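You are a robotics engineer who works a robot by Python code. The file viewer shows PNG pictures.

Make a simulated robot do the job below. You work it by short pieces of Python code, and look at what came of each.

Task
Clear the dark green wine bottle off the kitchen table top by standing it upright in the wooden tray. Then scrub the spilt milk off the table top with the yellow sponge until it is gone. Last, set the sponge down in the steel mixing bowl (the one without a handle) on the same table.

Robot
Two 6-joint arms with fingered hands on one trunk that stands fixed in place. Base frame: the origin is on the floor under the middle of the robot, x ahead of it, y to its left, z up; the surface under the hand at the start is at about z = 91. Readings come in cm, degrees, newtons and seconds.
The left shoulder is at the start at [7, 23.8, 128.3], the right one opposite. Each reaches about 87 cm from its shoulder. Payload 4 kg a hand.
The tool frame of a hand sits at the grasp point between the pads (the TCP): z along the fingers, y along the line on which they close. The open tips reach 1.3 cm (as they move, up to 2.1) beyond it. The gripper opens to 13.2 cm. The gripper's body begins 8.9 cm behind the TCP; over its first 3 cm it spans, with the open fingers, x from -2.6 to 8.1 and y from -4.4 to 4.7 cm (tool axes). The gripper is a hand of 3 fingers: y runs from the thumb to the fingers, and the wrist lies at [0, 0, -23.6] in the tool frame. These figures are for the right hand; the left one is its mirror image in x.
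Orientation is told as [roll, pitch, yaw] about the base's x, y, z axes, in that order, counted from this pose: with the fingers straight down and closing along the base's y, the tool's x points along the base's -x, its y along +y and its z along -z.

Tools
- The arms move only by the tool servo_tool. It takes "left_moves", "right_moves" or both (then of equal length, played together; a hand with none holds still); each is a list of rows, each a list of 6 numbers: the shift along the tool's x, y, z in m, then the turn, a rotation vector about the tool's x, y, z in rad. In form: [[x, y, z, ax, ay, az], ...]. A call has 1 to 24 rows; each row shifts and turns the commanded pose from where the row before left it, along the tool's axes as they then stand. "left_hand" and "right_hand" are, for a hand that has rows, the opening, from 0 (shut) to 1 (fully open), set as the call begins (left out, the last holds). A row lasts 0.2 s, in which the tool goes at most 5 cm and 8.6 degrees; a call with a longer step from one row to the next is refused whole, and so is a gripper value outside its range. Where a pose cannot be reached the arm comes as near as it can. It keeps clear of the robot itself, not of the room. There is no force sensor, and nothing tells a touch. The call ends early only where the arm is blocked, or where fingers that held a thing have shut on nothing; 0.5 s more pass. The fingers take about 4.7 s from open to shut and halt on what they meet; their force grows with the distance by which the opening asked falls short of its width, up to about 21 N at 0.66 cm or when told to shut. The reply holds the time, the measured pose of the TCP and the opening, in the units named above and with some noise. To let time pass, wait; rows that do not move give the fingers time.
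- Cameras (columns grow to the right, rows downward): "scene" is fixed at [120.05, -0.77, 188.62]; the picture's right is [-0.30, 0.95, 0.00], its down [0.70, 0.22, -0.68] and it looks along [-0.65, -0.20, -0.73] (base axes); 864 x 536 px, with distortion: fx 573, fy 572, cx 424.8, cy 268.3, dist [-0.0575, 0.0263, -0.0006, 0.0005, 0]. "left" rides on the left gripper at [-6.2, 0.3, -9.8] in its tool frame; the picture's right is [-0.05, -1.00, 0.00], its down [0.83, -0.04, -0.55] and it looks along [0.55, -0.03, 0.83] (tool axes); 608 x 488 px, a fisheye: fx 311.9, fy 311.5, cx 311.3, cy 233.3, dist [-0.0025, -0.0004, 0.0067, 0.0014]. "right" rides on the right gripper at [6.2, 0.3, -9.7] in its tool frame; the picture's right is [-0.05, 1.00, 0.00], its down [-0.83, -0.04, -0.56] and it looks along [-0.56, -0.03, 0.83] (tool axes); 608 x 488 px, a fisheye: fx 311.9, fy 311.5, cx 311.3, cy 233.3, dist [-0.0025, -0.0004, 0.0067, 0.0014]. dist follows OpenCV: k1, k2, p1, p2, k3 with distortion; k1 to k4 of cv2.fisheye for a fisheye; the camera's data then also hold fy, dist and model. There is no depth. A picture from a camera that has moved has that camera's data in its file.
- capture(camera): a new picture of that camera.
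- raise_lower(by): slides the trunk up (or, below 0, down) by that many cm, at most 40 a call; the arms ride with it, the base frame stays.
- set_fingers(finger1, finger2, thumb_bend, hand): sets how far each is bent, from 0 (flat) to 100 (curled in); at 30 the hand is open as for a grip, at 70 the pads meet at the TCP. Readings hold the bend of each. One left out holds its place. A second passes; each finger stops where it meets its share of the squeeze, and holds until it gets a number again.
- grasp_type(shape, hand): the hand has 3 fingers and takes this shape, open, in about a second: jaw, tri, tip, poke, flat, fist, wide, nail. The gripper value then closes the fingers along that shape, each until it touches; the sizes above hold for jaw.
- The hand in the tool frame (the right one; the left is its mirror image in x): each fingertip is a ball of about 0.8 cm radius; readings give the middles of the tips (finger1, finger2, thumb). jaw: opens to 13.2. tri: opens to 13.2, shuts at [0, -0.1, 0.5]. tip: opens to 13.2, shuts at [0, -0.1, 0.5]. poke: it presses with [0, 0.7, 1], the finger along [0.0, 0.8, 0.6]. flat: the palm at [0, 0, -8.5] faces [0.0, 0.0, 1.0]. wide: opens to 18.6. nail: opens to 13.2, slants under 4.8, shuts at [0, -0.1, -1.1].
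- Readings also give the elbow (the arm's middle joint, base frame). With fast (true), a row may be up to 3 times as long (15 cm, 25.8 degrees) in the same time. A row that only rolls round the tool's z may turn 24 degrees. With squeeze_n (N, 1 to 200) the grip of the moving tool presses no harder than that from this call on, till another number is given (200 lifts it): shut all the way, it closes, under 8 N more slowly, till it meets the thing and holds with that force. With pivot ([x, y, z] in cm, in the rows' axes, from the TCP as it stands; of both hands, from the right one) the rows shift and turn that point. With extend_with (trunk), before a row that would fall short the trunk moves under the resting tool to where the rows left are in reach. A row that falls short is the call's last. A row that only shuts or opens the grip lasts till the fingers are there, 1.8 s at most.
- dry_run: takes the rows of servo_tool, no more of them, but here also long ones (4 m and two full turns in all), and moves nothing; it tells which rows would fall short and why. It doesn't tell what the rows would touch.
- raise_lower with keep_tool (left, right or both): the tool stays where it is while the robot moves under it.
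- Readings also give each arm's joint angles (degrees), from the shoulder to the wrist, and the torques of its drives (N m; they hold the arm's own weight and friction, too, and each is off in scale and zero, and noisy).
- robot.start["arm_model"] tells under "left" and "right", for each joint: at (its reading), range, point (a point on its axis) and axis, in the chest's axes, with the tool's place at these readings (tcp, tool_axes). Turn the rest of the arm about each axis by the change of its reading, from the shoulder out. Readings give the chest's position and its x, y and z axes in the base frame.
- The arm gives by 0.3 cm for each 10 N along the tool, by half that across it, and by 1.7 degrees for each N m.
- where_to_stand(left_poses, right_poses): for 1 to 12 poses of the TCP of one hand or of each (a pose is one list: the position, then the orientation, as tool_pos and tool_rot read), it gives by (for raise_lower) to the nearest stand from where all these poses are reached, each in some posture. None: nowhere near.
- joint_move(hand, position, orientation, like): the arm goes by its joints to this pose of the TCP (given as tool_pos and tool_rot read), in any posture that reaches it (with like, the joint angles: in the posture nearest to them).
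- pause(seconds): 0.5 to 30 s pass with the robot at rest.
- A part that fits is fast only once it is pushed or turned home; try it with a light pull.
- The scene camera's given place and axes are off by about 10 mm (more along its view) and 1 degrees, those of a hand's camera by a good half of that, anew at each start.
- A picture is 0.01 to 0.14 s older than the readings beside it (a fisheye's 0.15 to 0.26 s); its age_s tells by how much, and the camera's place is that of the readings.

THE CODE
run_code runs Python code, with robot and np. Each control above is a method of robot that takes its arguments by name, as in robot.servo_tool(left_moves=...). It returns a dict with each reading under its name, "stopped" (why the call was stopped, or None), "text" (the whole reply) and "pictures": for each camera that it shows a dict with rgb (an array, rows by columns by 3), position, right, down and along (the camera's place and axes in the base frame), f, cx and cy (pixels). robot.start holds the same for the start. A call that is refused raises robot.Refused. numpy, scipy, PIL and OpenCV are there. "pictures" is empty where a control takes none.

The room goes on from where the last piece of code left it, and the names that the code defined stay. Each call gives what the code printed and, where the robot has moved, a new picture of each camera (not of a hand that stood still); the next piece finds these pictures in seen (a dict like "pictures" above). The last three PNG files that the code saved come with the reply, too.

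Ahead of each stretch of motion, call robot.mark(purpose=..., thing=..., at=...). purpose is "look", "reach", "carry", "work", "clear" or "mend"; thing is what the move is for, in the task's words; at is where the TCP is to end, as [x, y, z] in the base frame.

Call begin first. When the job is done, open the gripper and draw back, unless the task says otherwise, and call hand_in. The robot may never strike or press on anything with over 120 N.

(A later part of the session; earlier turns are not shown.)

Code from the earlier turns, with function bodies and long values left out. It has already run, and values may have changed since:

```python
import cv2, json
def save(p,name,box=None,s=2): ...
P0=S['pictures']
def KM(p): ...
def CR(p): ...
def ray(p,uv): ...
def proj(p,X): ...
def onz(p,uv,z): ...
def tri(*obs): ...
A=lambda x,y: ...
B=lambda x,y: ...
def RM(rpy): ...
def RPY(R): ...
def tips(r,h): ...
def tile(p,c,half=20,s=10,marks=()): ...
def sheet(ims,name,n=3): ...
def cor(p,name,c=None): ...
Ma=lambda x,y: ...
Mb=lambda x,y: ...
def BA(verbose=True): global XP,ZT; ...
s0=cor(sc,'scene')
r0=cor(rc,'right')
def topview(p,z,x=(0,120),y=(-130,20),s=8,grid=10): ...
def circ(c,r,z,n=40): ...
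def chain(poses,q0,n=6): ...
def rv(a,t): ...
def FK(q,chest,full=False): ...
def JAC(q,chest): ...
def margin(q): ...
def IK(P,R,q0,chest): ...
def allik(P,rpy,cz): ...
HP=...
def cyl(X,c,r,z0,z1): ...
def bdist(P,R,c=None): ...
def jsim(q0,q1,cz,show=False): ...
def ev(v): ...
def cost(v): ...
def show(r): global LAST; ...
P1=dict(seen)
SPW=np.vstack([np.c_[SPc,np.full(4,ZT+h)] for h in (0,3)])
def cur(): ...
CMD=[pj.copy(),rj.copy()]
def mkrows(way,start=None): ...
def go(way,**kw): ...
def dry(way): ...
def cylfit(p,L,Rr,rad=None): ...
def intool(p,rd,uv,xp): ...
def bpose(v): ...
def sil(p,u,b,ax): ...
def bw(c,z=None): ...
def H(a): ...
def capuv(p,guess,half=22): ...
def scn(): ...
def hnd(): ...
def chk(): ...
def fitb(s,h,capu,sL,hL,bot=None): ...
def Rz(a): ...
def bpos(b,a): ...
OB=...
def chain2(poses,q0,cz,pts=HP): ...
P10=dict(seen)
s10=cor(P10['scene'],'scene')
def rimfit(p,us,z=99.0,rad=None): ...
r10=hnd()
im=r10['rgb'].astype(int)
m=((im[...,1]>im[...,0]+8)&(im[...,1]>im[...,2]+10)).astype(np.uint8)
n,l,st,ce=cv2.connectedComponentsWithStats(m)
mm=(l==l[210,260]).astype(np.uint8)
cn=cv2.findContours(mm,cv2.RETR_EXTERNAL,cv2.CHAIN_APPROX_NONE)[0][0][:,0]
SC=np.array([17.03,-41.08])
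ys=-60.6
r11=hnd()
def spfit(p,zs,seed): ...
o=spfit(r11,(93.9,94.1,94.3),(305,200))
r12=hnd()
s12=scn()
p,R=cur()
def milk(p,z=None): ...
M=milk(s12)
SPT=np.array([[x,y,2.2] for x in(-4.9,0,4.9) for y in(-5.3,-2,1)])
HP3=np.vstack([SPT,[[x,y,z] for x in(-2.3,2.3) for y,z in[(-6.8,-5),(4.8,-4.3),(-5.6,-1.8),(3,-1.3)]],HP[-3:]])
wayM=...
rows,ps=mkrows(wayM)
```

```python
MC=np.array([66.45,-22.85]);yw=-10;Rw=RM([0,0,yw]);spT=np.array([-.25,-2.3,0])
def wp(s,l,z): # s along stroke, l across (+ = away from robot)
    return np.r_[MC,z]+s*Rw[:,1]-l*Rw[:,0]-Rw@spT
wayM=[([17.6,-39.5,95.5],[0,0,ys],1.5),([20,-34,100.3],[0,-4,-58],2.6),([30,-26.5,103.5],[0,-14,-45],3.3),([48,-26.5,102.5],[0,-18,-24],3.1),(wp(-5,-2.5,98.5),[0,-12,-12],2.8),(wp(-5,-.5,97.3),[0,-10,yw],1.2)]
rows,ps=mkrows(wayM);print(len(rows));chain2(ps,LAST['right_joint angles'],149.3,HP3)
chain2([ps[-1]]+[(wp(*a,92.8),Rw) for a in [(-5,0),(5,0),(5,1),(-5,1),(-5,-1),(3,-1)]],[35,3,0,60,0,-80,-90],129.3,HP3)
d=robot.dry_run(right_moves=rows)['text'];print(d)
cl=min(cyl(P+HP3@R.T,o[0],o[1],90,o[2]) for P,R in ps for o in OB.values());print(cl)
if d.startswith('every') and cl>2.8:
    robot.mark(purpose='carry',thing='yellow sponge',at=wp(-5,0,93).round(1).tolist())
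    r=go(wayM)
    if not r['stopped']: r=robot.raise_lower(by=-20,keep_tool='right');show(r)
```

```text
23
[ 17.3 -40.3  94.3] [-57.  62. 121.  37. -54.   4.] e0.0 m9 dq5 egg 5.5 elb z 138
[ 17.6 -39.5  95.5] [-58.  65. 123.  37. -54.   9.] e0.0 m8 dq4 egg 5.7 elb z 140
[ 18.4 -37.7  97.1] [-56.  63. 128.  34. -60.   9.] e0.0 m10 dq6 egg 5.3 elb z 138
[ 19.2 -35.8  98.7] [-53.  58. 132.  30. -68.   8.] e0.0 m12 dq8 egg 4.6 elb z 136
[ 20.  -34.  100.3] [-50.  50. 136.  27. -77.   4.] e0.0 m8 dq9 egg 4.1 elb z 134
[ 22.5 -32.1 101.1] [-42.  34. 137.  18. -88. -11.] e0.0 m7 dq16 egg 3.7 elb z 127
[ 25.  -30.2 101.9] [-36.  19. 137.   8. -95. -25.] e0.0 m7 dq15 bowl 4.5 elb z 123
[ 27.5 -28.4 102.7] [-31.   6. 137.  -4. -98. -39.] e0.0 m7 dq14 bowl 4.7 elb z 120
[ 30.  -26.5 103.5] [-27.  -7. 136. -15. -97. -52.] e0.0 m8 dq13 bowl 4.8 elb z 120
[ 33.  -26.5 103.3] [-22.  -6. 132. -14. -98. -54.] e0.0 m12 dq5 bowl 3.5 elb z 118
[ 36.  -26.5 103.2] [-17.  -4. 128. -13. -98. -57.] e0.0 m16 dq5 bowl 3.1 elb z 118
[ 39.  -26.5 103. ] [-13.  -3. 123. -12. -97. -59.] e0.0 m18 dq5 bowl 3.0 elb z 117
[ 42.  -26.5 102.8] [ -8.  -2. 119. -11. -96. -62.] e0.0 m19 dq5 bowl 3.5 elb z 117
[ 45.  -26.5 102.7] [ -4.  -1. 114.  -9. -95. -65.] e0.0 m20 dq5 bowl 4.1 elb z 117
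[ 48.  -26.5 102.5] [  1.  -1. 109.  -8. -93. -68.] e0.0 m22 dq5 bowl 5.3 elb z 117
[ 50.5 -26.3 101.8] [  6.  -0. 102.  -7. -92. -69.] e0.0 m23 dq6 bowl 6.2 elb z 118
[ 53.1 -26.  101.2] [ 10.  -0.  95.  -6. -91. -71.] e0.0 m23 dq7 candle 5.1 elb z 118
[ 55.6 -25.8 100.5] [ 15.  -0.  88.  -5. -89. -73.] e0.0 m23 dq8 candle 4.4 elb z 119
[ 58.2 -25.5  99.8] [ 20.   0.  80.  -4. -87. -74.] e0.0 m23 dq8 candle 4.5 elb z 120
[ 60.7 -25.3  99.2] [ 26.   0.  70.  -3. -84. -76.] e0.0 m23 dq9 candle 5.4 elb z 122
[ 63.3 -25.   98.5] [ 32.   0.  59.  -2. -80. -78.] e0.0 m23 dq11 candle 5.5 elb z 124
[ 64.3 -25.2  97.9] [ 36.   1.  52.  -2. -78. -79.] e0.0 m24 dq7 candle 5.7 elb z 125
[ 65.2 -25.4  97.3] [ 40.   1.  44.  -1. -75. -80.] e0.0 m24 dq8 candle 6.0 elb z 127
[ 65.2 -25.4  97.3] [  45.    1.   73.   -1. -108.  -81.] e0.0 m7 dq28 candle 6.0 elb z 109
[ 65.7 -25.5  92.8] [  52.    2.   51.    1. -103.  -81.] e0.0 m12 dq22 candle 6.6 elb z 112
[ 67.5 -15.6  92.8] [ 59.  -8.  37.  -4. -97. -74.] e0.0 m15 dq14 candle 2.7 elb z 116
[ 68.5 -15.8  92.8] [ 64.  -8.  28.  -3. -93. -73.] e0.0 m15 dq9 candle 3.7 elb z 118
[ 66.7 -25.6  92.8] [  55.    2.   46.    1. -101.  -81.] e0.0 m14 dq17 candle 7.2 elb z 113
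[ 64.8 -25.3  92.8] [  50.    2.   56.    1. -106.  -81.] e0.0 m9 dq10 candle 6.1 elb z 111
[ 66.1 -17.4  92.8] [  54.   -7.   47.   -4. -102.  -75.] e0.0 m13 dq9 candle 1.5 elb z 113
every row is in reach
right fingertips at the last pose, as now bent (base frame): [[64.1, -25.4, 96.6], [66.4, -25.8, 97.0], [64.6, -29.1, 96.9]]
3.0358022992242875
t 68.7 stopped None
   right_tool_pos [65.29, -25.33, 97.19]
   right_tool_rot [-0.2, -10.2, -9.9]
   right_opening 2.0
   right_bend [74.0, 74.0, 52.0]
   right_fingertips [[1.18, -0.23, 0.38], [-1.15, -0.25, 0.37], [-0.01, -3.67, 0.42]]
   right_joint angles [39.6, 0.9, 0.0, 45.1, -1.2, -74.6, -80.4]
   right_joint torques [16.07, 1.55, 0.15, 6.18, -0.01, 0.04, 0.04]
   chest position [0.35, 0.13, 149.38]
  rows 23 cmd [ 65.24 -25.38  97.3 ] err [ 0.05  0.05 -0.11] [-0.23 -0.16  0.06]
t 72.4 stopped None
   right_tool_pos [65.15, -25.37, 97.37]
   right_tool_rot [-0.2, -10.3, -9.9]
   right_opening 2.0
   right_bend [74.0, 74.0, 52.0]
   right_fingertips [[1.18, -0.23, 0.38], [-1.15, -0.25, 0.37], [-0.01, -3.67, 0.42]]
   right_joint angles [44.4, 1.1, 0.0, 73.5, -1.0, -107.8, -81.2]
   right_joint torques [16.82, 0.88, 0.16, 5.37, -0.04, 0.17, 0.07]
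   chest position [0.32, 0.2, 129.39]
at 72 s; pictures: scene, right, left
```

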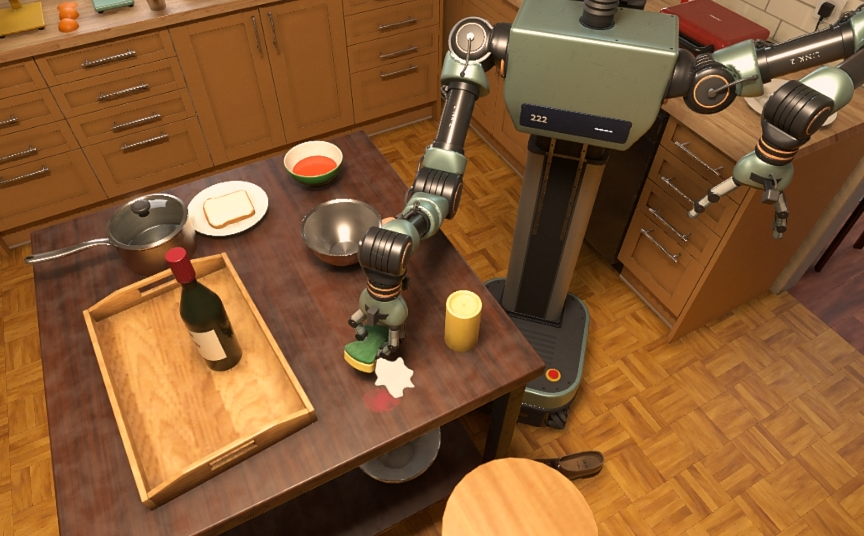

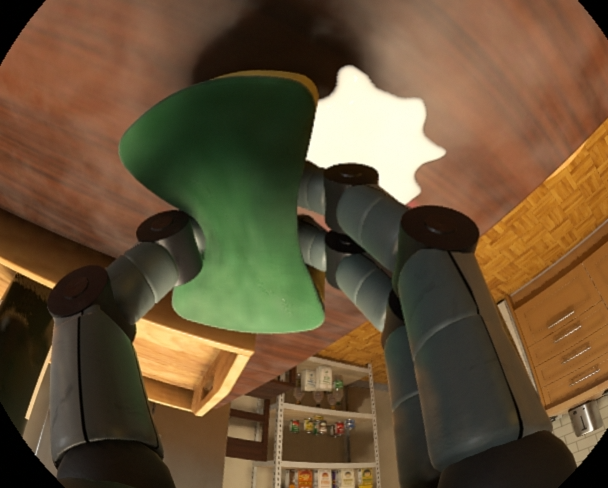

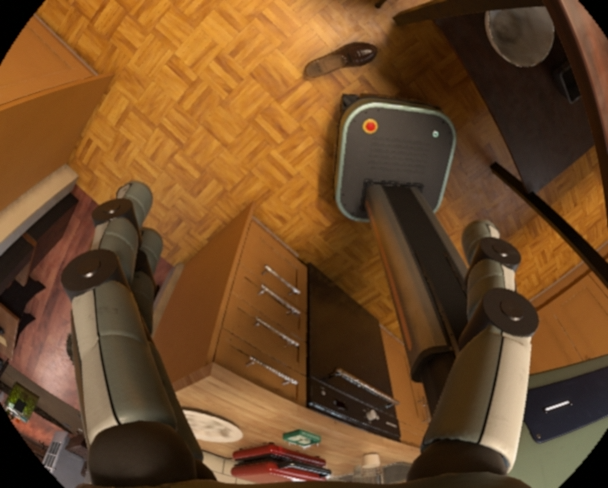

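```python
r13=hnd();print([onz(r13,u,ZT) for u in [(347,65),(446,152)]],XP['m1'],XP['m2'])
FREE=[([27.0,102.3,0,114.1,-67.6,109.7,115],5.5,-1.82),([-47.7,56.8,0,128.7,-60.2,-26.6,23.3],.78,4.91),([4.2,13.7,0,85.3,-15.1,-32.1,-56.8],9.39,6.59),([9.9,19,0,91.7,-5,-43.5,-63],10.67,6.25),([20,26.2,0,107.9,4.8,-68.9,-66.1],11.39,4.95),([6.1,13.2,0,89.6,-64.4,-25.7,-13.5],10.22,6.71),([36.5,22,0,45.2,-78.1,-19.6,6],15.28,6.42),([13.3,27.8,0,98.9,-22.1,-52.2,-41.4],11.34,5.41),([10.9,18.9,0,74.6,-50.5,-31.3,-16.1],10.64,6.4),([-61.2,73.5,0,129.5,34.9,-53.9,19.4],1.28,3.48),([39.6,.9,0,45.1,-1.2,-74.6,-80.4],16.07,6.18),([44.4,1.1,0,73.5,-1,-107.8,-81.2],16.82,5.37)]
def feats(q,j):
    P,R,pts,axs=FK(q,np.zeros(3),True);return [np.cross(axs[j],X-pts[j])[2]/100 for X in (pts[2],pts[4],P)]
G1=np.linalg.lstsq([feats(f[0],0) for f in FREE],[f[1] for f in FREE],rcond=None)[0];G4=np.linalg.lstsq([feats(f[0],2) for f in FREE],[f[2] for f in FREE],rcond=None)[0]
print(np.array([feats(f[0],0)@G1-f[1] for f in FREE]))
def force(r):
    q=r['right_joint angles'];t=r['right_joint torques'];a=feats(q,0);b=feats(q,2)
    F=np.array([(a@G1-t[0])/a[2],(b@G4-t[3])/b[2]]);print('  press N',F);return F
robot.mark(purpose='work',thing='spilt milk',at=wp(0,0,92.6).round(1).tolist())
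r=go([(wp(-5,0,94),Rw,1.2,3.5),(wp(-5,0,92.65),Rw,.5)]);force(r)
```

```text
[array([ 62.09, -22.75,  90.86]), array([ 67.72, -18.04,  90.86])] [ 61.91 -22.92  90.89] [ 67.48 -18.15  90.91]
[ 0.22  0.39  0.02 -0.05  0.17 -0.31  0.01 -0.43  0.1  -0.41  0.3  -0.08]
t 74.0 stopped None
   right_tool_pos [65.71, -25.49, 92.75]
   right_tool_rot [-0.2, 0.2, -10.0]
   right_opening 2.0
   right_bend [74.0, 74.0, 52.0]
   right_fingertips [[1.18, -0.23, 0.38], [-1.15, -0.25, 0.37], [-0.01, -3.67, 0.42]]
   right_joint angles [52.3, 2.0, 0.0, 51.2, 1.1, -103.5, -81.3]
   right_joint torques [16.4, 0.52, 0.12, 4.38, 0.06, 0.02, 0.09]
   chest position [0.28, 0.23, 129.39]
  rows 6 cmd [ 65.73 -25.47  92.65] err [-0.02 -0.02  0.1 ] [-0.16  0.23  0.  ]
  press N [3.07 4.56]
at 74 s; pictures: scene, right
```

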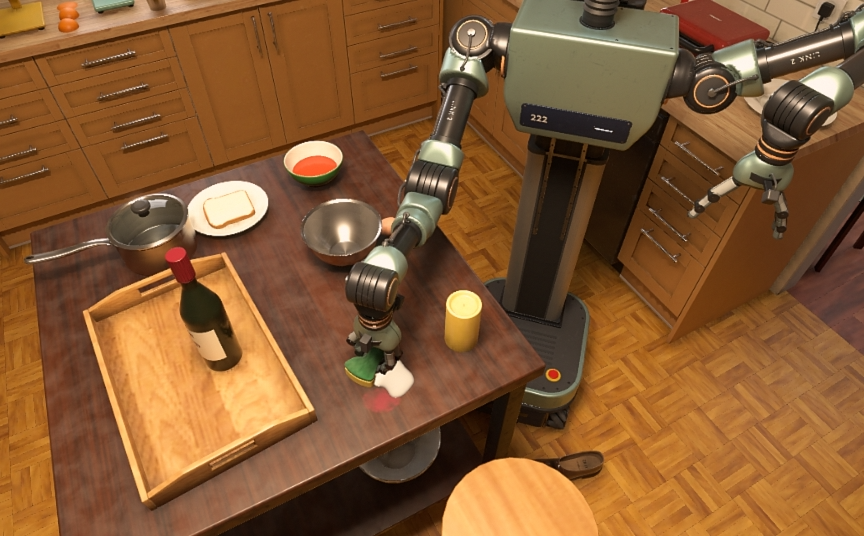

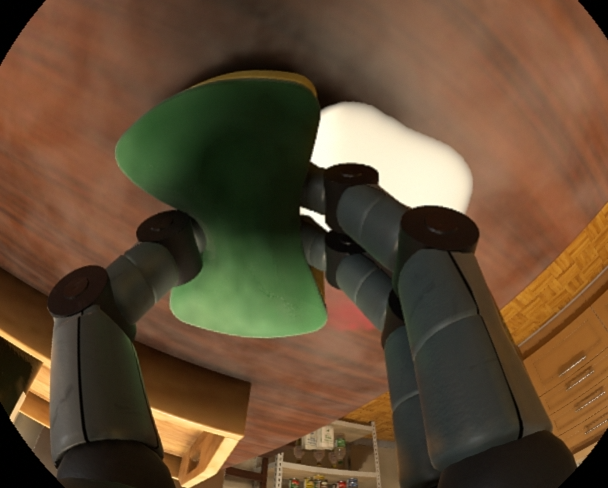

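```python
zw=92.5
r=go([(wp(5.3,0,zw),Rw,1.8),(wp(-5.3,0,zw),Rw,1.8),(wp(5.3,.4,zw),Rw,1.8),(wp(-6,-.3,zw),Rw,1.9)]);force(r)
def look(name='c.png'):
    s=scn();h=hnd();sheet([topview(s,ZT,(50,82),(-40,-6),22,5),topview(h,ZT,(50,82),(-40,-6),22,5)],name);return s,h
s14,r14=look()
```

```text
t 79.2 stopped None
   right_tool_pos [65.41, -26.03, 92.63]
   right_tool_rot [0.0, -0.1, -9.9]
   right_opening 1.96
   right_bend [74.0, 74.0, 53.0]
   right_fingertips [[1.18, -0.23, 0.38], [-1.15, -0.25, 0.37], [0.01, -3.54, 0.31]]
   right_joint angles [51.1, 2.6, 0.0, 53.0, 1.6, -103.9, -81.8]
   right_joint torques [15.3, 3.3, 0.18, 3.98, -0.65, -0.23, 0.04]
   chest position [0.22, 0.02, 129.42]
  rows 24 cmd [ 65.27 -26.4   92.5 ] err [0.14 0.37 0.13] [-0.02 -0.1   0.1 ]
  press N [4.69 5.8 ]
at 79 s; pictures: scene, right, c.png
```

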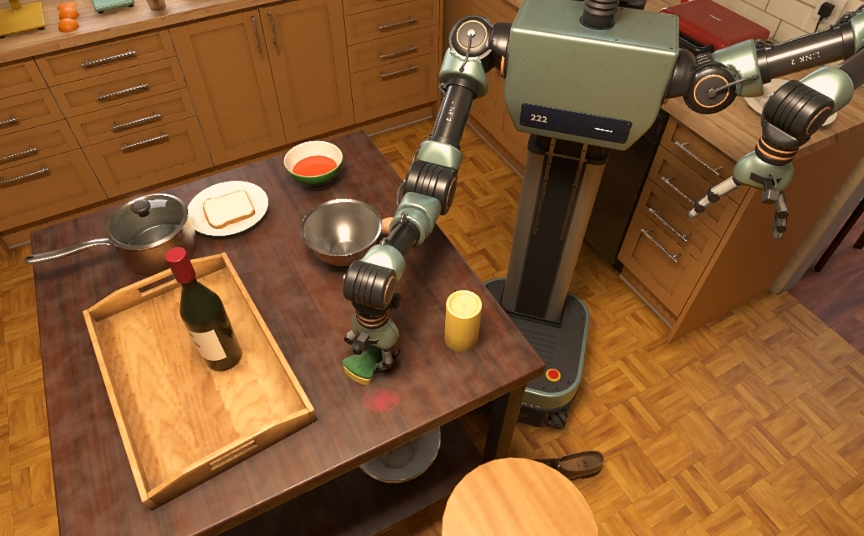

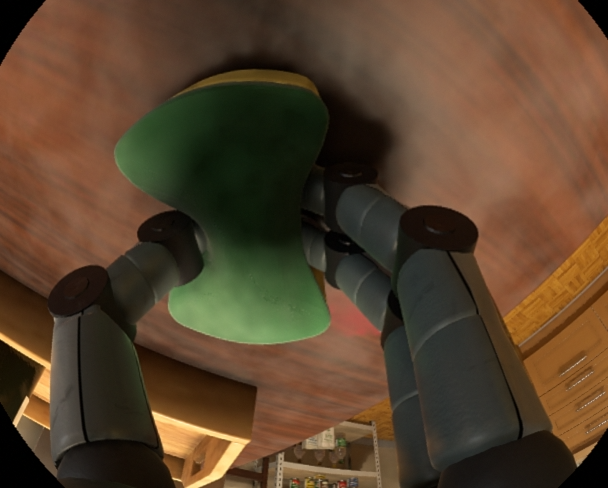

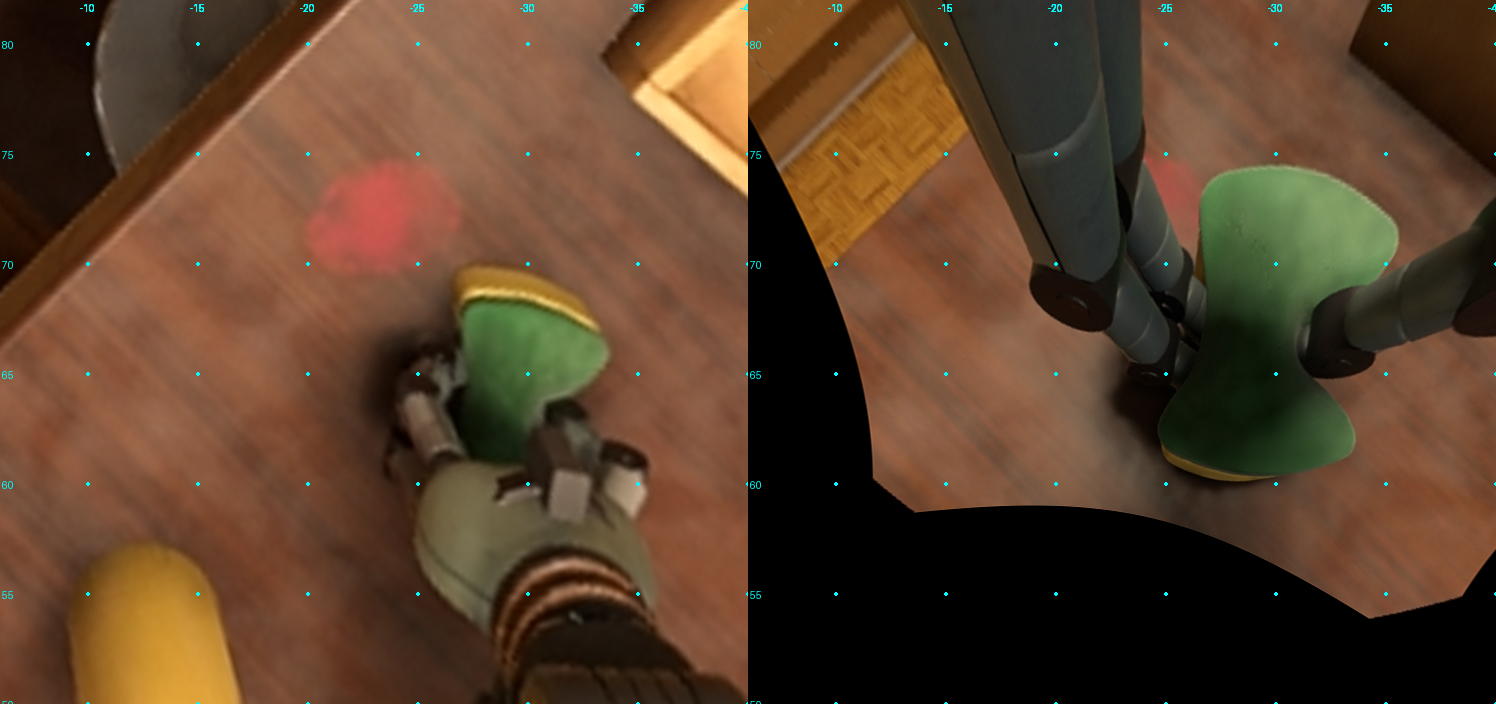

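```python
def avg(n=6):
    ps=[scn() for i in range(n)];q=dict(ps[0]);q['f32']=np.mean([p['rgb'].astype(float) for p in ps],0);q['rgb']=q['f32'].round().astype(np.uint8);return q
def film(sa,name='c.png'):
    ref=np.mean([P0['scene']['rgb'],P1['scene']['rgb'],P10['scene']['rgb'],s12['rgb']],0)
    d=dict(sa);d['rgb']=np.clip(128+8*(sa['f32']-ref),0,255).astype(np.uint8)
    e=dict(sa);b=sa['f32'];mu=b[360:400,400:430].mean((0,1));e['rgb']=np.clip(128+4*(b-mu),0,255).astype(np.uint8)
    sheet([topview(d,ZT,(50,82),(-40,-6),22,5),topview(e,ZT,(50,82),(-40,-6),22,5)],name)
film(avg())
```

```text
at 79 s; pictures: c.png
```

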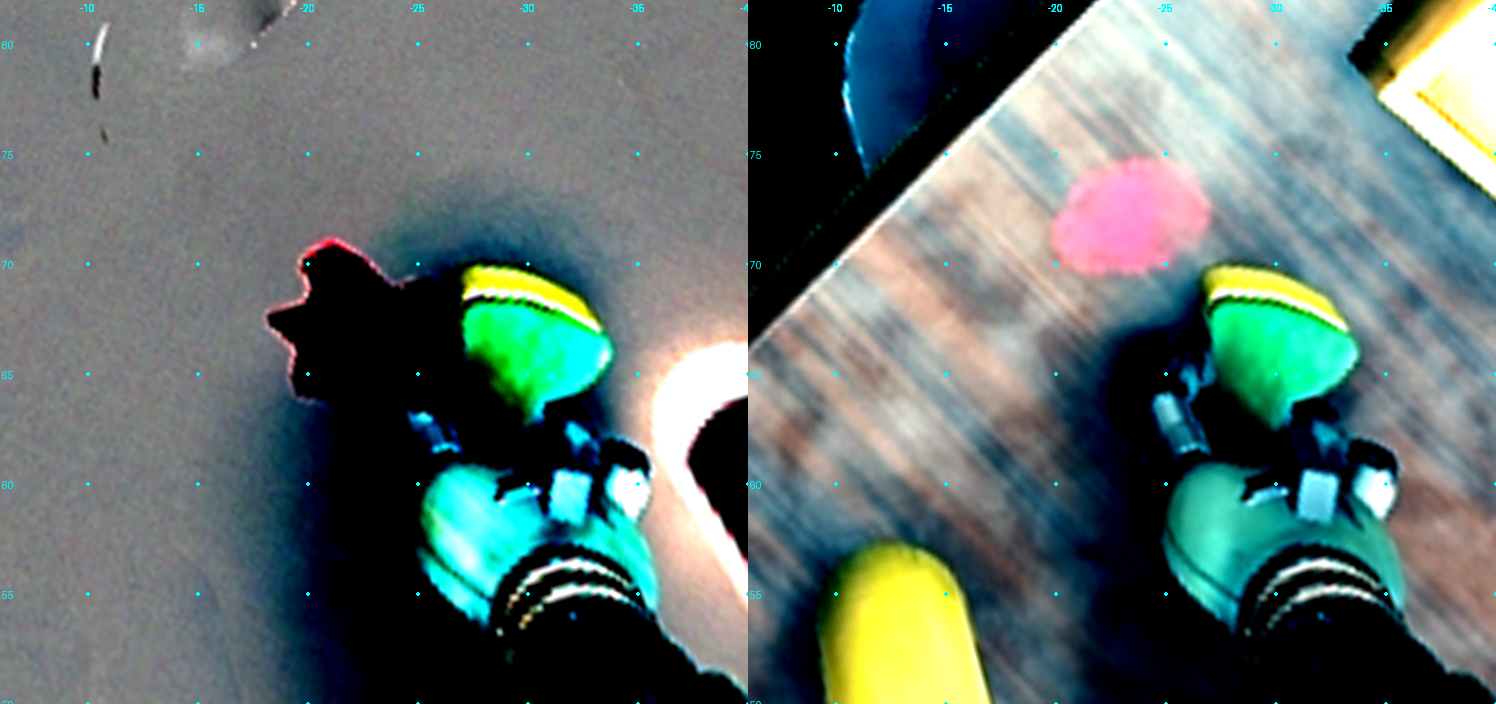

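```python
def rim(p,c0,z=99.1):
    # outer rim edge by radial gradient search on the far half, bright-rim edge on the near half
    return c0
def T_(x,y,ox=0,oy=0): return (255+(x-ox)/5-.5,145+(y-oy)/5-.5)
old=rimfit(s0,[T_(*u) for u in [(56,410),(100,318),(270,248),(400,280),(461,375),(400,478),(305,524),(130,502)]],99.1)
new=rimfit(s10,[T_(*u,0,800) for u in [(230,1225),(275,1130),(450,1068),(580,1110),(635,1205),(570,1315),(440,1356),(300,1320)]],99.1)
print(old,new)
BO=old[0][:2];BN=new[0][:2];sn=scn()
sheet([tile(s0,(320,225),70,6,proj(s0,circ(BO,old[0][2],99.1))),tile(sn,(335,225),70,6,proj(sn,circ(BN,new[0][2],99.1))),tile(r0,(256,145),105,4,proj(r0,np.vstack([circ(BO,old[0][2],99.1),circ(BO,3.8,91.1)])))],'c.png')
yb=-25;Rb_=RM([0,0,yb])
def bp(c,z,R=Rb_): return np.r_[c,z]-R@spT
for cz in (143.3,146.3):
    z0=92.5+cz-129.3
    rows,ps=mkrows([(bp((52,-36.5),105.5),[0,-8,-17],4),(bp(BN,103.5),Rb_,4),(bp(BN,95),Rb_,3),(bp((BN+BO)/2,95),Rb_,3),(bp((BN+BO)/2,103),Rb_,3),([44,-44,111],[0,-15,-20],3)],(CMD[0]+[0,0,cz-129.3],CMD[1]))
    print(cz);chain2(ps,LAST['right_joint angles'],cz,HP3)
```

```text
(array([ 38.89, -52.45,   9.07]), array([ 0.04,  0.05,  0.16, -0.19, -0.07,  0.07,  0.22, -0.28])) (array([ 38.  , -44.39,   9.07]), array([-0.02,  0.17,  0.17, -0.28, -0.11,  0.29,  0.15, -0.37]))
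143.3
[ 62.1 -28.4 106.2] [  42.    5.   68.    4. -109.  -81.] e0.0 m6 dq15 candle 11.0 elb z 122
[ 59.  -30.4 106. ] [  35.    9.   80.    7. -111.  -78.] e0.0 m4 dq12 bowl 9.2 elb z 119
[ 55.9 -32.3 105.8] [  28.   13.   90.   11. -112.  -75.] e0.0 m3 dq10 bowl 5.9 elb z 117
[ 52.7 -34.3 105.5] [  21.   18.   99.   17. -112.  -71.] e0.0 m3 dq9 bowl 3.5 elb z 116
[ 49.9 -35.9 105.1] [  17.   24.  103.   23. -113.  -67.] e0.0 m2 dq6 bowl 3.1 elb z 116
[ 47.1 -37.5 104.7] [  12.   30.  106.   30. -112.  -62.] e0.0 m3 dq7 bowl 2.8 elb z 117
[ 44.3 -39.  104.3] [   7.   37.  109.   38. -109.  -57.] e0.0 m6 dq8 bowl 2.5 elb z 118
[ 41.5 -40.6 103.9] [   1.   45.  111.   47. -105.  -51.] e0.0 m10 dq8 bowl 2.3 elb z 121
[ 38.7 -42.2 103.5] [ -6.  56. 113.  56. -97. -46.] e0.0 m18 dq10 bowl 2.0 elb z 125
[ 38.7 -42.2 100.7] [ -7.  51. 111.  51. -97. -49.] e0.0 m18 dq5 bowl -0.8 elb z 123
[ 38.7 -42.2  97.8] [ -7.  46. 107.  46. -95. -53.] e0.0 m20 dq5 bowl -3.7 elb z 121
[ 38.7 -42.2  95. ] [ -7.  42. 104.  42. -93. -56.] e0.0 m22 dq4 bowl -3.0 elb z 119
[ 39.  -44.2  95. ] [ -7.  45. 101.  44. -91. -57.] e0.0 m24 dq3 bowl -3.0 elb z 120
[ 39.2 -46.2  95. ] [ -7.  47.  98.  47. -89. -59.] e0.0 m26 dq3 bowl -3.0 elb z 121
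[ 39.2 -46.2  97.7] [ -7.  52. 102.  51. -90. -56.] e0.0 m25 dq4 bowl -3.8 elb z 123
[ 39.2 -46.2 100.3] [ -7.  56. 105.  56. -91. -53.] e0.0 m24 dq5 bowl -1.2 elb z 125
[ 39.2 -46.2 103. ] [ -8.  62. 107.  61. -91. -50.] e0.0 m24 dq5 bowl 1.5 elb z 128
[ 40.4 -45.7 105. ] [ -8.  65. 111.  61. -89. -47.] e0.0 m26 dq4 bowl 3.2 elb z 129
[ 41.6 -45.1 107. ] [ -8.  67. 114.  61. -87. -45.] e0.0 m28 dq3 bowl 4.9 elb z 130
[ 42.8 -44.6 109. ] [ -7.  70. 117.  61. -85. -43.] e0.0 m27 dq3 bowl 6.6 elb z 132
[ 44. -44. 111.] [ -6.  71. 120.  60. -84. -42.] e0.0 m24 dq3 bowl 8.3 elb z 133
146.3
[ 62.1 -28.4 108.5] [  42.    5.   68.    4. -108.  -81.] e0.0 m7 dq15 candle 11.5 elb z 124
[ 59.  -30.4 107.5] [  34.    9.   79.    7. -109.  -79.] e0.0 m6 dq11 bowl 10.0 elb z 121
[ 55.9 -32.3 106.5] [  26.   13.   89.   11. -109.  -76.] e0.0 m6 dq9 bowl 6.4 elb z 119
[ 52.7 -34.3 105.5] [  19.   18.   96.   16. -107.  -72.] e0.0 m8 dq8 bowl 3.5 elb z 118
[ 49.9 -35.9 105.1] [  15.   22.  100.   21. -108.  -68.] e0.0 m7 dq6 bowl 3.1 elb z 118
[ 47.1 -37.5 104.7] [  10.   28.  103.   28. -108.  -64.] e0.0 m7 dq6 bowl 2.8 elb z 119
[ 44.3 -39.  104.3] [   5.   34.  106.   35. -106.  -59.] e0.0 m9 dq7 bowl 2.5 elb z 120
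[ 41.5 -40.6 103.9] [  -0.   42.  109.   42. -102.  -54.] e0.0 m13 dq8 bowl 2.3 elb z 122
[ 38.7 -42.2 103.5] [ -7.  50. 110.  50. -96. -49.] e0.0 m19 dq9 bowl 2.0 elb z 125
[ 38.7 -42.2 100.7] [ -7.  46. 107.  46. -95. -53.] e0.0 m20 dq5 bowl -0.8 elb z 124
[ 38.7 -42.2  97.8] [ -7.  42. 103.  41. -93. -56.] e0.0 m22 dq4 bowl -3.7 elb z 122
[ 38.7 -42.2  95. ] [ -7.  38.  99.  38. -91. -59.] e0.0 m24 dq4 bowl -3.0 elb z 121
[ 39.  -44.2  95. ] [ -6.  40.  97.  40. -89. -61.] e0.0 m26 dq3 bowl -3.0 elb z 122
[ 39.2 -46.2  95. ] [ -6.  43.  94.  43. -87. -62.] e0.0 m28 dq3 bowl -3.0 elb z 122
[ 39.2 -46.2  97.7] [ -7.  47.  98.  46. -89. -59.] e0.0 m26 dq4 bowl -3.8 elb z 124
[ 39.2 -46.2 100.3] [ -7.  51. 101.  50. -90. -56.] e0.0 m25 dq4 bowl -1.2 elb z 126
[ 39.2 -46.2 103. ] [ -7.  56. 104.  55. -91. -53.] e0.0 m24 dq5 bowl 1.5 elb z 128
[ 40.4 -45.7 105. ] [ -8.  58. 108.  55. -89. -51.] e0.0 m26 dq4 bowl 3.2 elb z 129
[ 41.6 -45.1 107. ] [ -8.  61. 112.  55. -88. -49.] e0.0 m27 dq3 bowl 4.9 elb z 130
[ 42.8 -44.6 109. ] [ -7.  63. 115.  54. -86. -47.] e0.0 m29 dq3 bowl 6.6 elb z 131
[ 44. -44. 111.] [ -7.  64. 118.  54. -85. -45.] e0.0 m26 dq3 bowl 8.3 elb z 132
at 79 s; pictures: none, as the robot has not moved
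```

```python
robot.mark(purpose='carry',thing='yellow sponge',at=[39.2,-42.0,95.0])
r=robot.raise_lower(by=14);show(r);CMD[0]=CMD[0]+[0,0,14];print(cur()[0]-CMD[0])
s15,r15=look('b.png');film(avg())
```

```text
t 81.5 stopped None
   right_tool_pos [65.29, -26.46, 106.31]
   right_tool_rot [-0.3, 0.1, -10.0]
   right_opening 1.97
   right_bend [74.0, 74.0, 53.0]
   right_fingertips [[1.18, -0.23, 0.38], [-1.2, -0.15, 0.51], [0.01, -3.54, 0.31]]
   right_joint angles [50.7, 2.8, 0.0, 53.4, 1.7, -104.1, -81.8]
   right_joint torques [18.24, 1.92, 0.14, 5.73, -0.01, -0.03, 0.02]
   chest position [0.44, 0.01, 143.32]
[ 0.02 -0.06 -0.19]
at 82 s; pictures: scene, right, left, b.png, c.png
```

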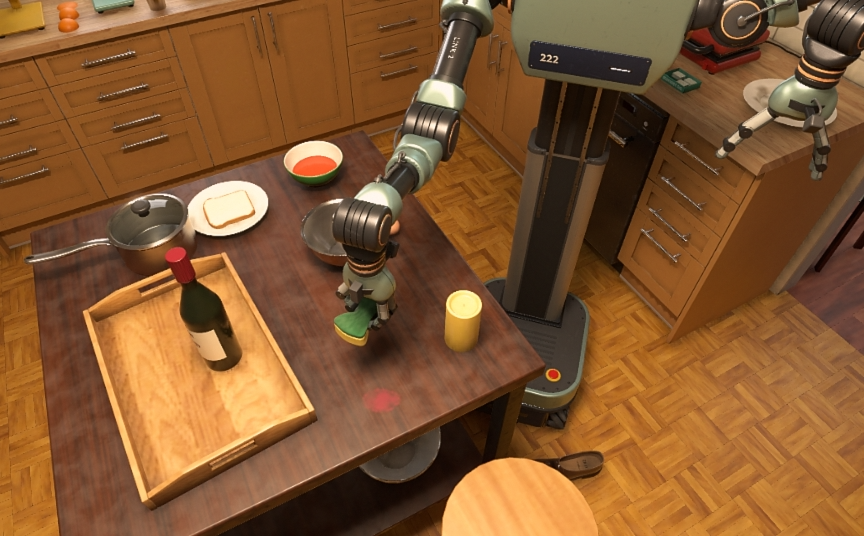

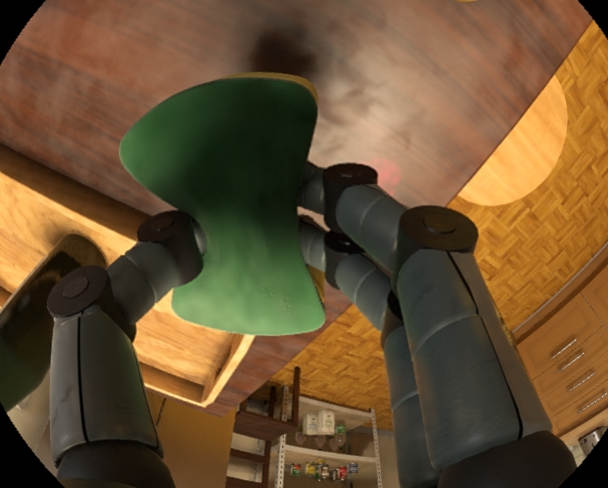

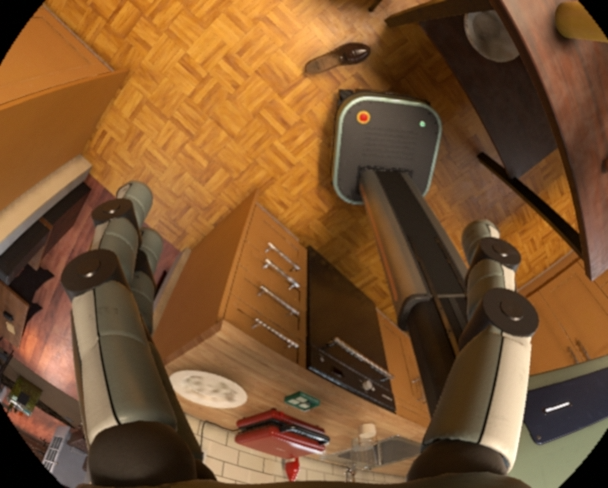

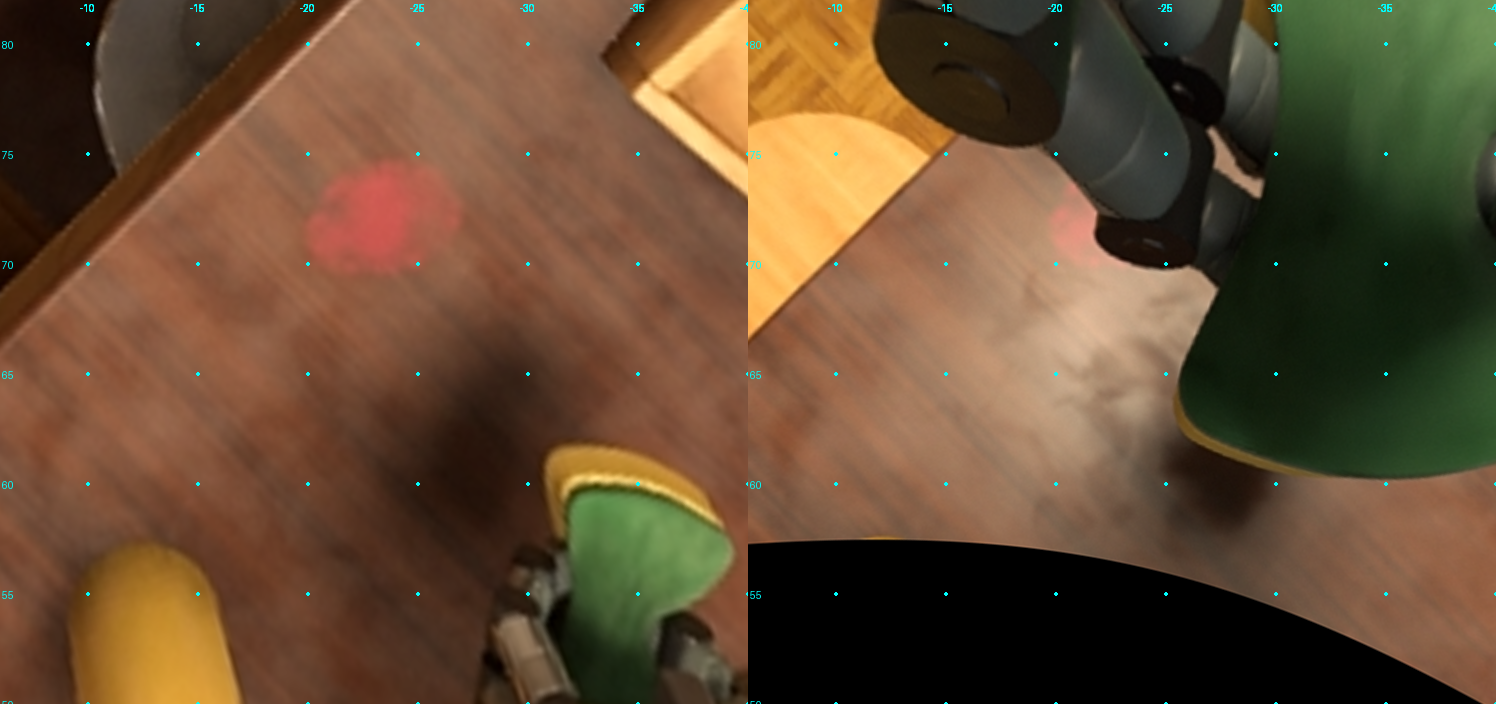

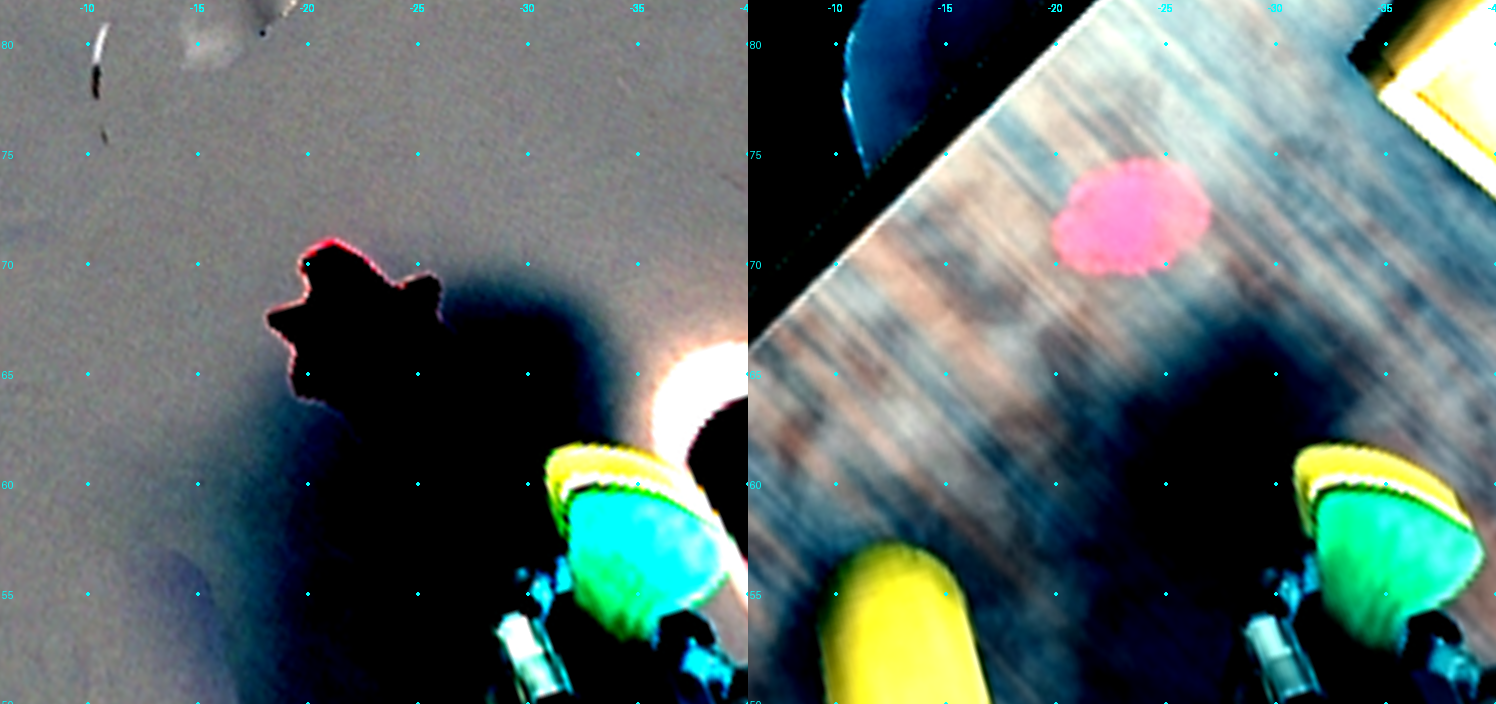

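```python
BT=BN+[.7,.35];OB['bowl']=(BT,9.3,99.8)
way=[(bp((63,-29.8),106.6),[0,-3,-11],1.3),(bp((51,-37),106.5),[0,-14,-17],3),(bp(BT+[1.6,.9],104.6),[0,-2,-24],2.8),(bp(BT,102),Rb_,1.2)]
rows,ps=mkrows(way);chain2(ps,LAST['right_joint angles'],143.3,HP3)
d=robot.dry_run(right_moves=rows)['text'];print(d)
if d.startswith('every'): r=go(way)
r16=hnd();s16=avg();film(s16)
sheet([tile(r16,(290,220),220,2,proj(r16,np.vstack([circ(BT,9.05,99.6,80),circ(BT,3.8,91.1)]))),tile(s16,(340,220),73,6,proj(s16,circ(BN,9.07,99.1)))],'b.png')
```

```text
[ 64.5 -27.  106.6] [  48.    3.   59.    2. -105.  -81.] e0.0 m10 dq6 candle 10.7 elb z 124
[ 63.7 -27.6 106.6] [  45.    4.   64.    3. -106.  -81.] e0.0 m9 dq5 candle 10.9 elb z 123
[ 61.3 -29.  106.6] [  38.    6.   76.    4. -109.  -80.] e0.0 m6 dq11 candle 11.5 elb z 120
[ 58.9 -30.5 106.6] [  32.    9.   85.    7. -110.  -78.] e0.0 m5 dq9 bowl 9.0 elb z 118
[ 56.5 -31.9 106.5] [  27.   12.   93.   10. -111.  -76.] e0.0 m4 dq8 bowl 6.5 elb z 117
[ 54.1 -33.4 106.5] [  21.   16.  101.   14. -110.  -73.] e0.0 m5 dq7 bowl 4.4 elb z 116
[ 51.7 -34.8 106.5] [  16.   21.  107.   18. -109.  -68.] e0.0 m6 dq7 bowl 3.4 elb z 115
[ 49.6 -36.  106.1] [  13.   26.  109.   24. -110.  -65.] e0.0 m5 dq5 bowl 3.2 elb z 116
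[ 47.5 -37.3 105.7] [  10.   31.  110.   30. -110.  -61.] e0.0 m5 dq6 bowl 3.0 elb z 117
[ 45.3 -38.5 105.4] [   7.   36.  112.   36. -109.  -56.] e0.0 m6 dq6 bowl 2.8 elb z 118
[ 43.2 -39.7 105. ] [   4.   42.  112.   43. -107.  -52.] e0.0 m8 dq7 bowl 2.6 elb z 120
[ 41.  -41.  104.6] [  -0.   48.  113.   49. -104.  -49.] e0.0 m11 dq7 bowl 2.4 elb z 122
[ 40.5 -41.3 103.7] [  -2.   49.  112.   50. -102.  -49.] e0.0 m13 dq1 bowl 1.6 elb z 122
[ 40.  -41.6 102.9] [  -3.   50.  112.   50. -101.  -49.] e0.0 m14 dq1 bowl 0.8 elb z 122
[ 39.4 -41.9 102. ] [ -4.  50. 111.  51. -99. -49.] e0.0 m16 dq1 bowl 0.0 elb z 122
every row is in reach
right fingertips at the last pose, as now bent (base frame): [[38.2, -41.5, 101.6], [40.4, -42.5, 101.5], [37.9, -45.0, 101.7]]
t 85.6 stopped None
   right_tool_pos [39.51, -41.59, 101.97]
   right_tool_rot [-0.2, 0.0, -25.1]
   right_opening 1.97
   right_bend [74.0, 74.0, 53.0]
   right_fingertips [[1.18, -0.23, 0.38], [-1.2, -0.15, 0.51], [0.01, -3.54, 0.31]]
   right_joint angles [-4.0, 49.3, 0.0, 111.1, 49.8, -99.8, -48.8]
   right_joint torques [7.31, 10.23, 0.11, 4.02, -0.09, -0.16, 0.02]
   chest position [0.16, -0.09, 143.37]
  rows 15 cmd [ 39.44 -41.85 102.  ] err [ 0.07  0.26 -0.03] [-0.18  0.08 -0.1 ]
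at 86 s; pictures: scene, right, c.png, b.png
```

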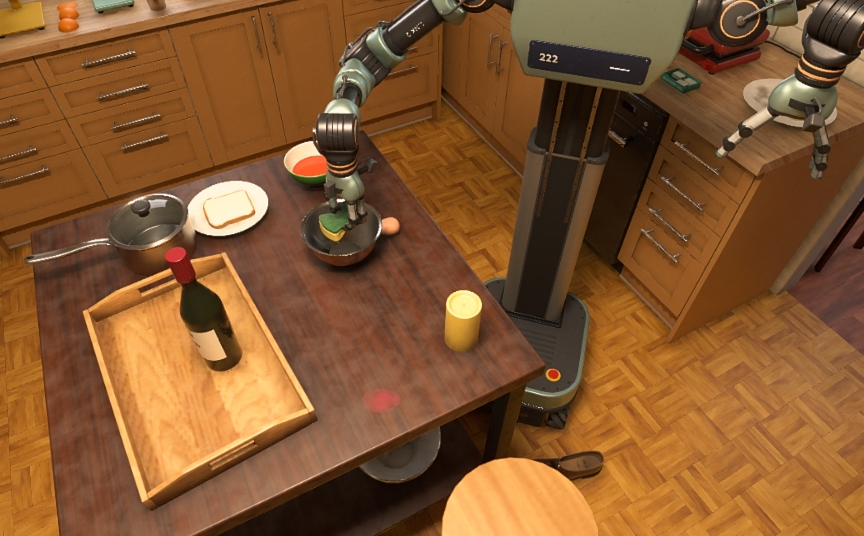

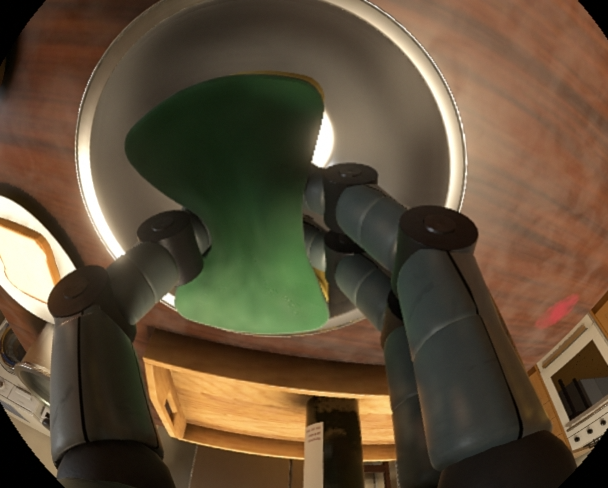

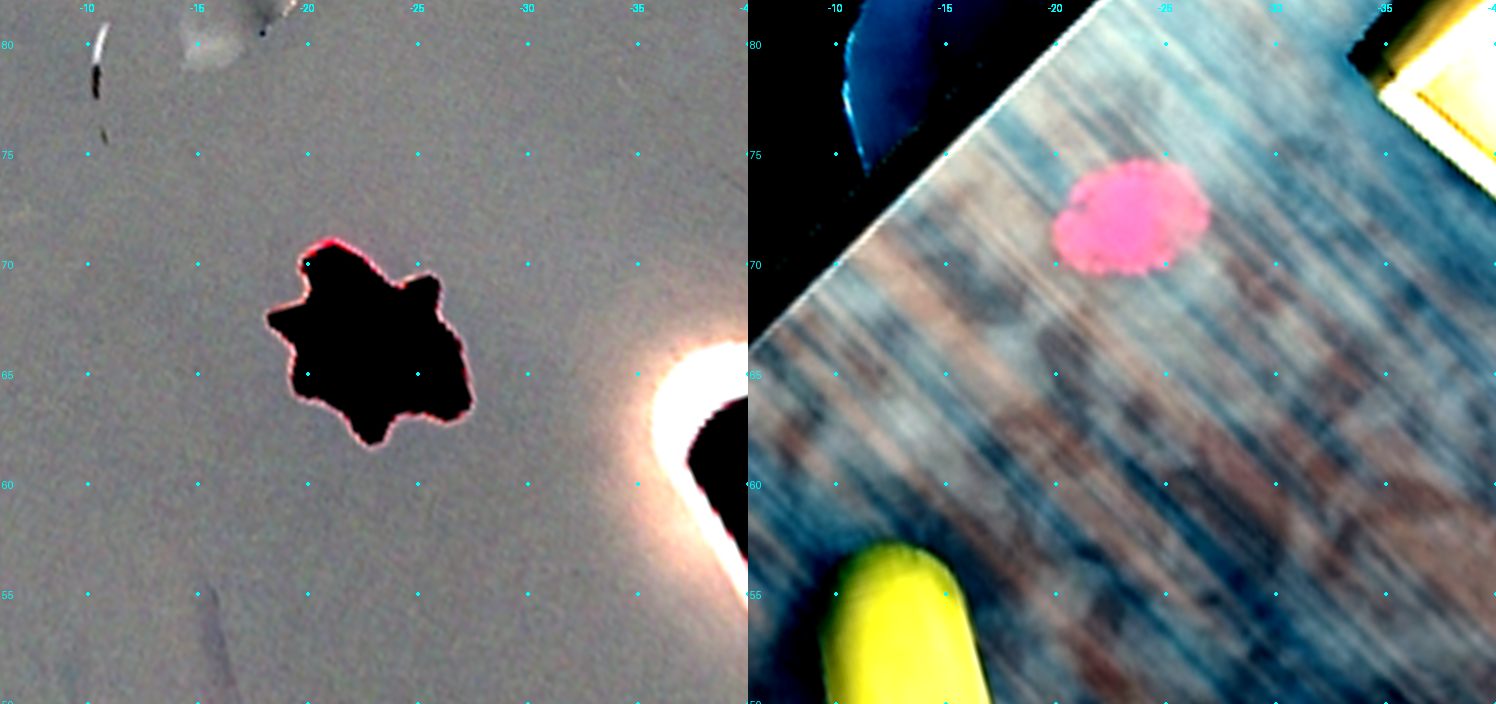

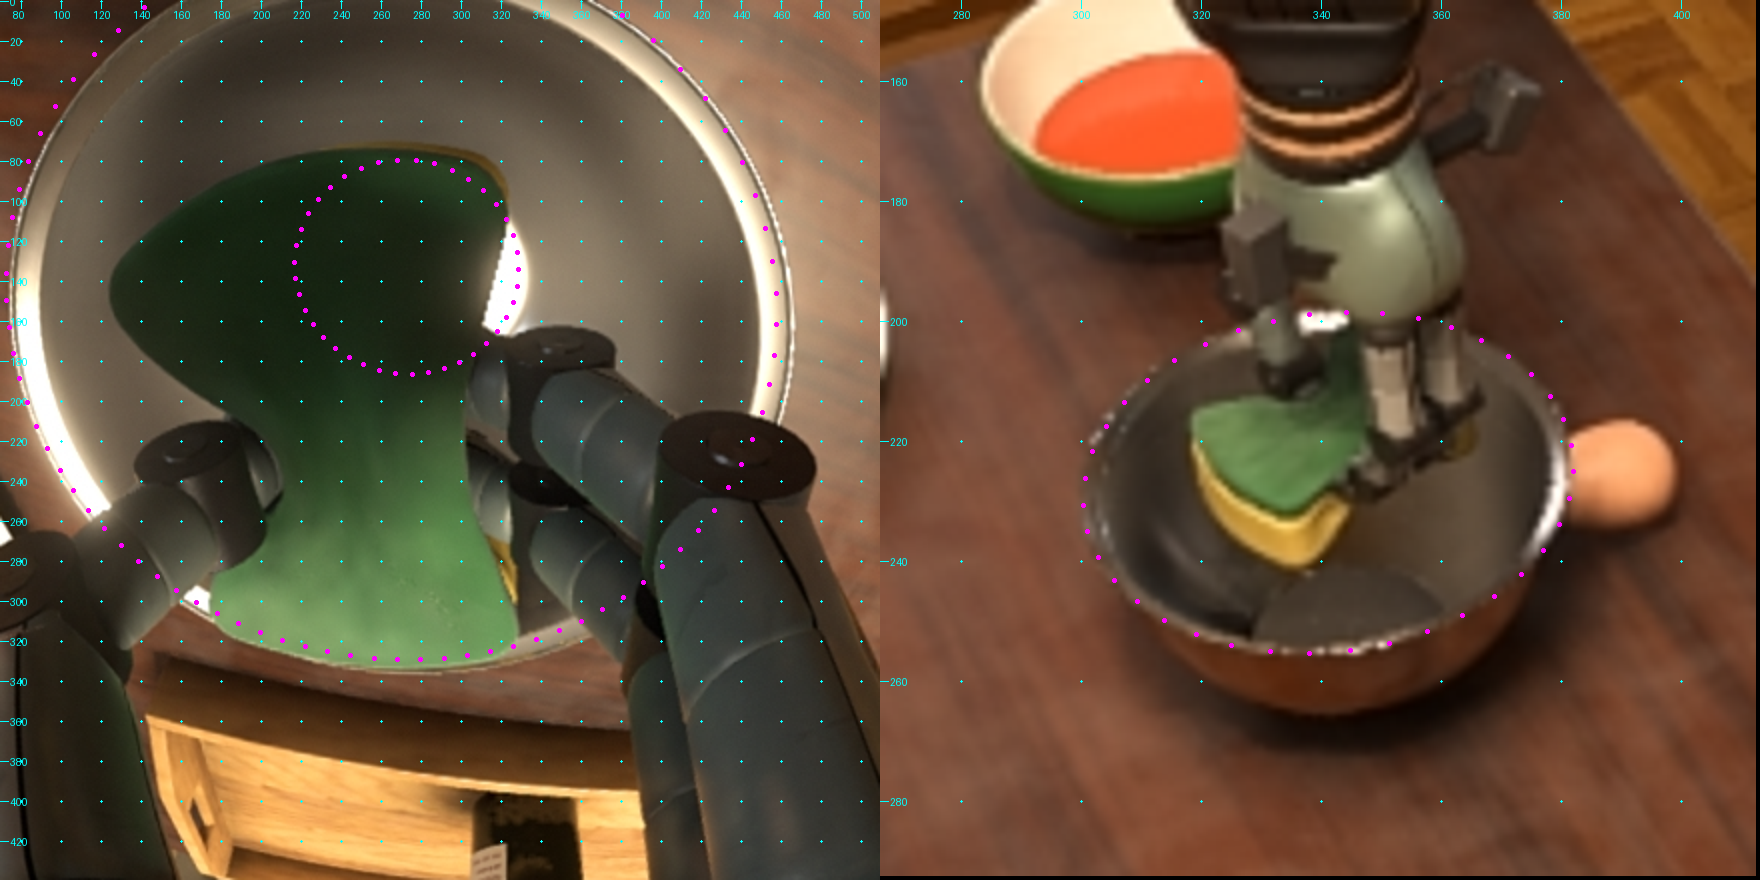

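```python
f_=rimfit(r16,[(75,150),(97,66),(160,1),(366,1),(440,66),(467,165),(280,337),(160,302),(100,238),(350,321)],99.6);print(f_)
BT=f_[0][:2]
r=go([(bp(BT,96),Rb_,1.6),(bp(BT,94.5),Rb_,.55)]);force(r)
s17=scn();r17=hnd();tile(s17,(340,225),60,7,proj(s17,circ(BN,9.07,99.1))).save('b.png')
```

```text
(array([ 39.23, -44.06,   9.27]), array([-0.  , -0.05, -0.06, -0.06,  0.13,  0.09,  0.05,  0.12,  0.02,
       -0.23]))
t 87.3 stopped None
   right_tool_pos [39.87, -41.76, 94.61]
   right_tool_rot [-0.4, -0.1, -25.2]
   right_opening 1.97
   right_bend [74.0, 74.0, 53.0]
   right_fingertips [[1.18, -0.23, 0.38], [-1.2, -0.15, 0.51], [0.01, -3.54, 0.31]]
   right_joint angles [-4.1, 38.3, 0.0, 101.2, 37.9, -94.7, -58.0]
   right_joint torques [7.11, 8.8, 0.14, 4.45, -0.06, 0.0, 0.03]
   chest position [0.16, -0.05, 143.37]
  rows 7 cmd [ 39.97 -41.87  94.5 ] err [-0.1   0.11  0.11] [-0.4   0.08 -0.2 ]
  press N [0.43 0.66]
at 87 s; pictures: scene, right, b.png
```

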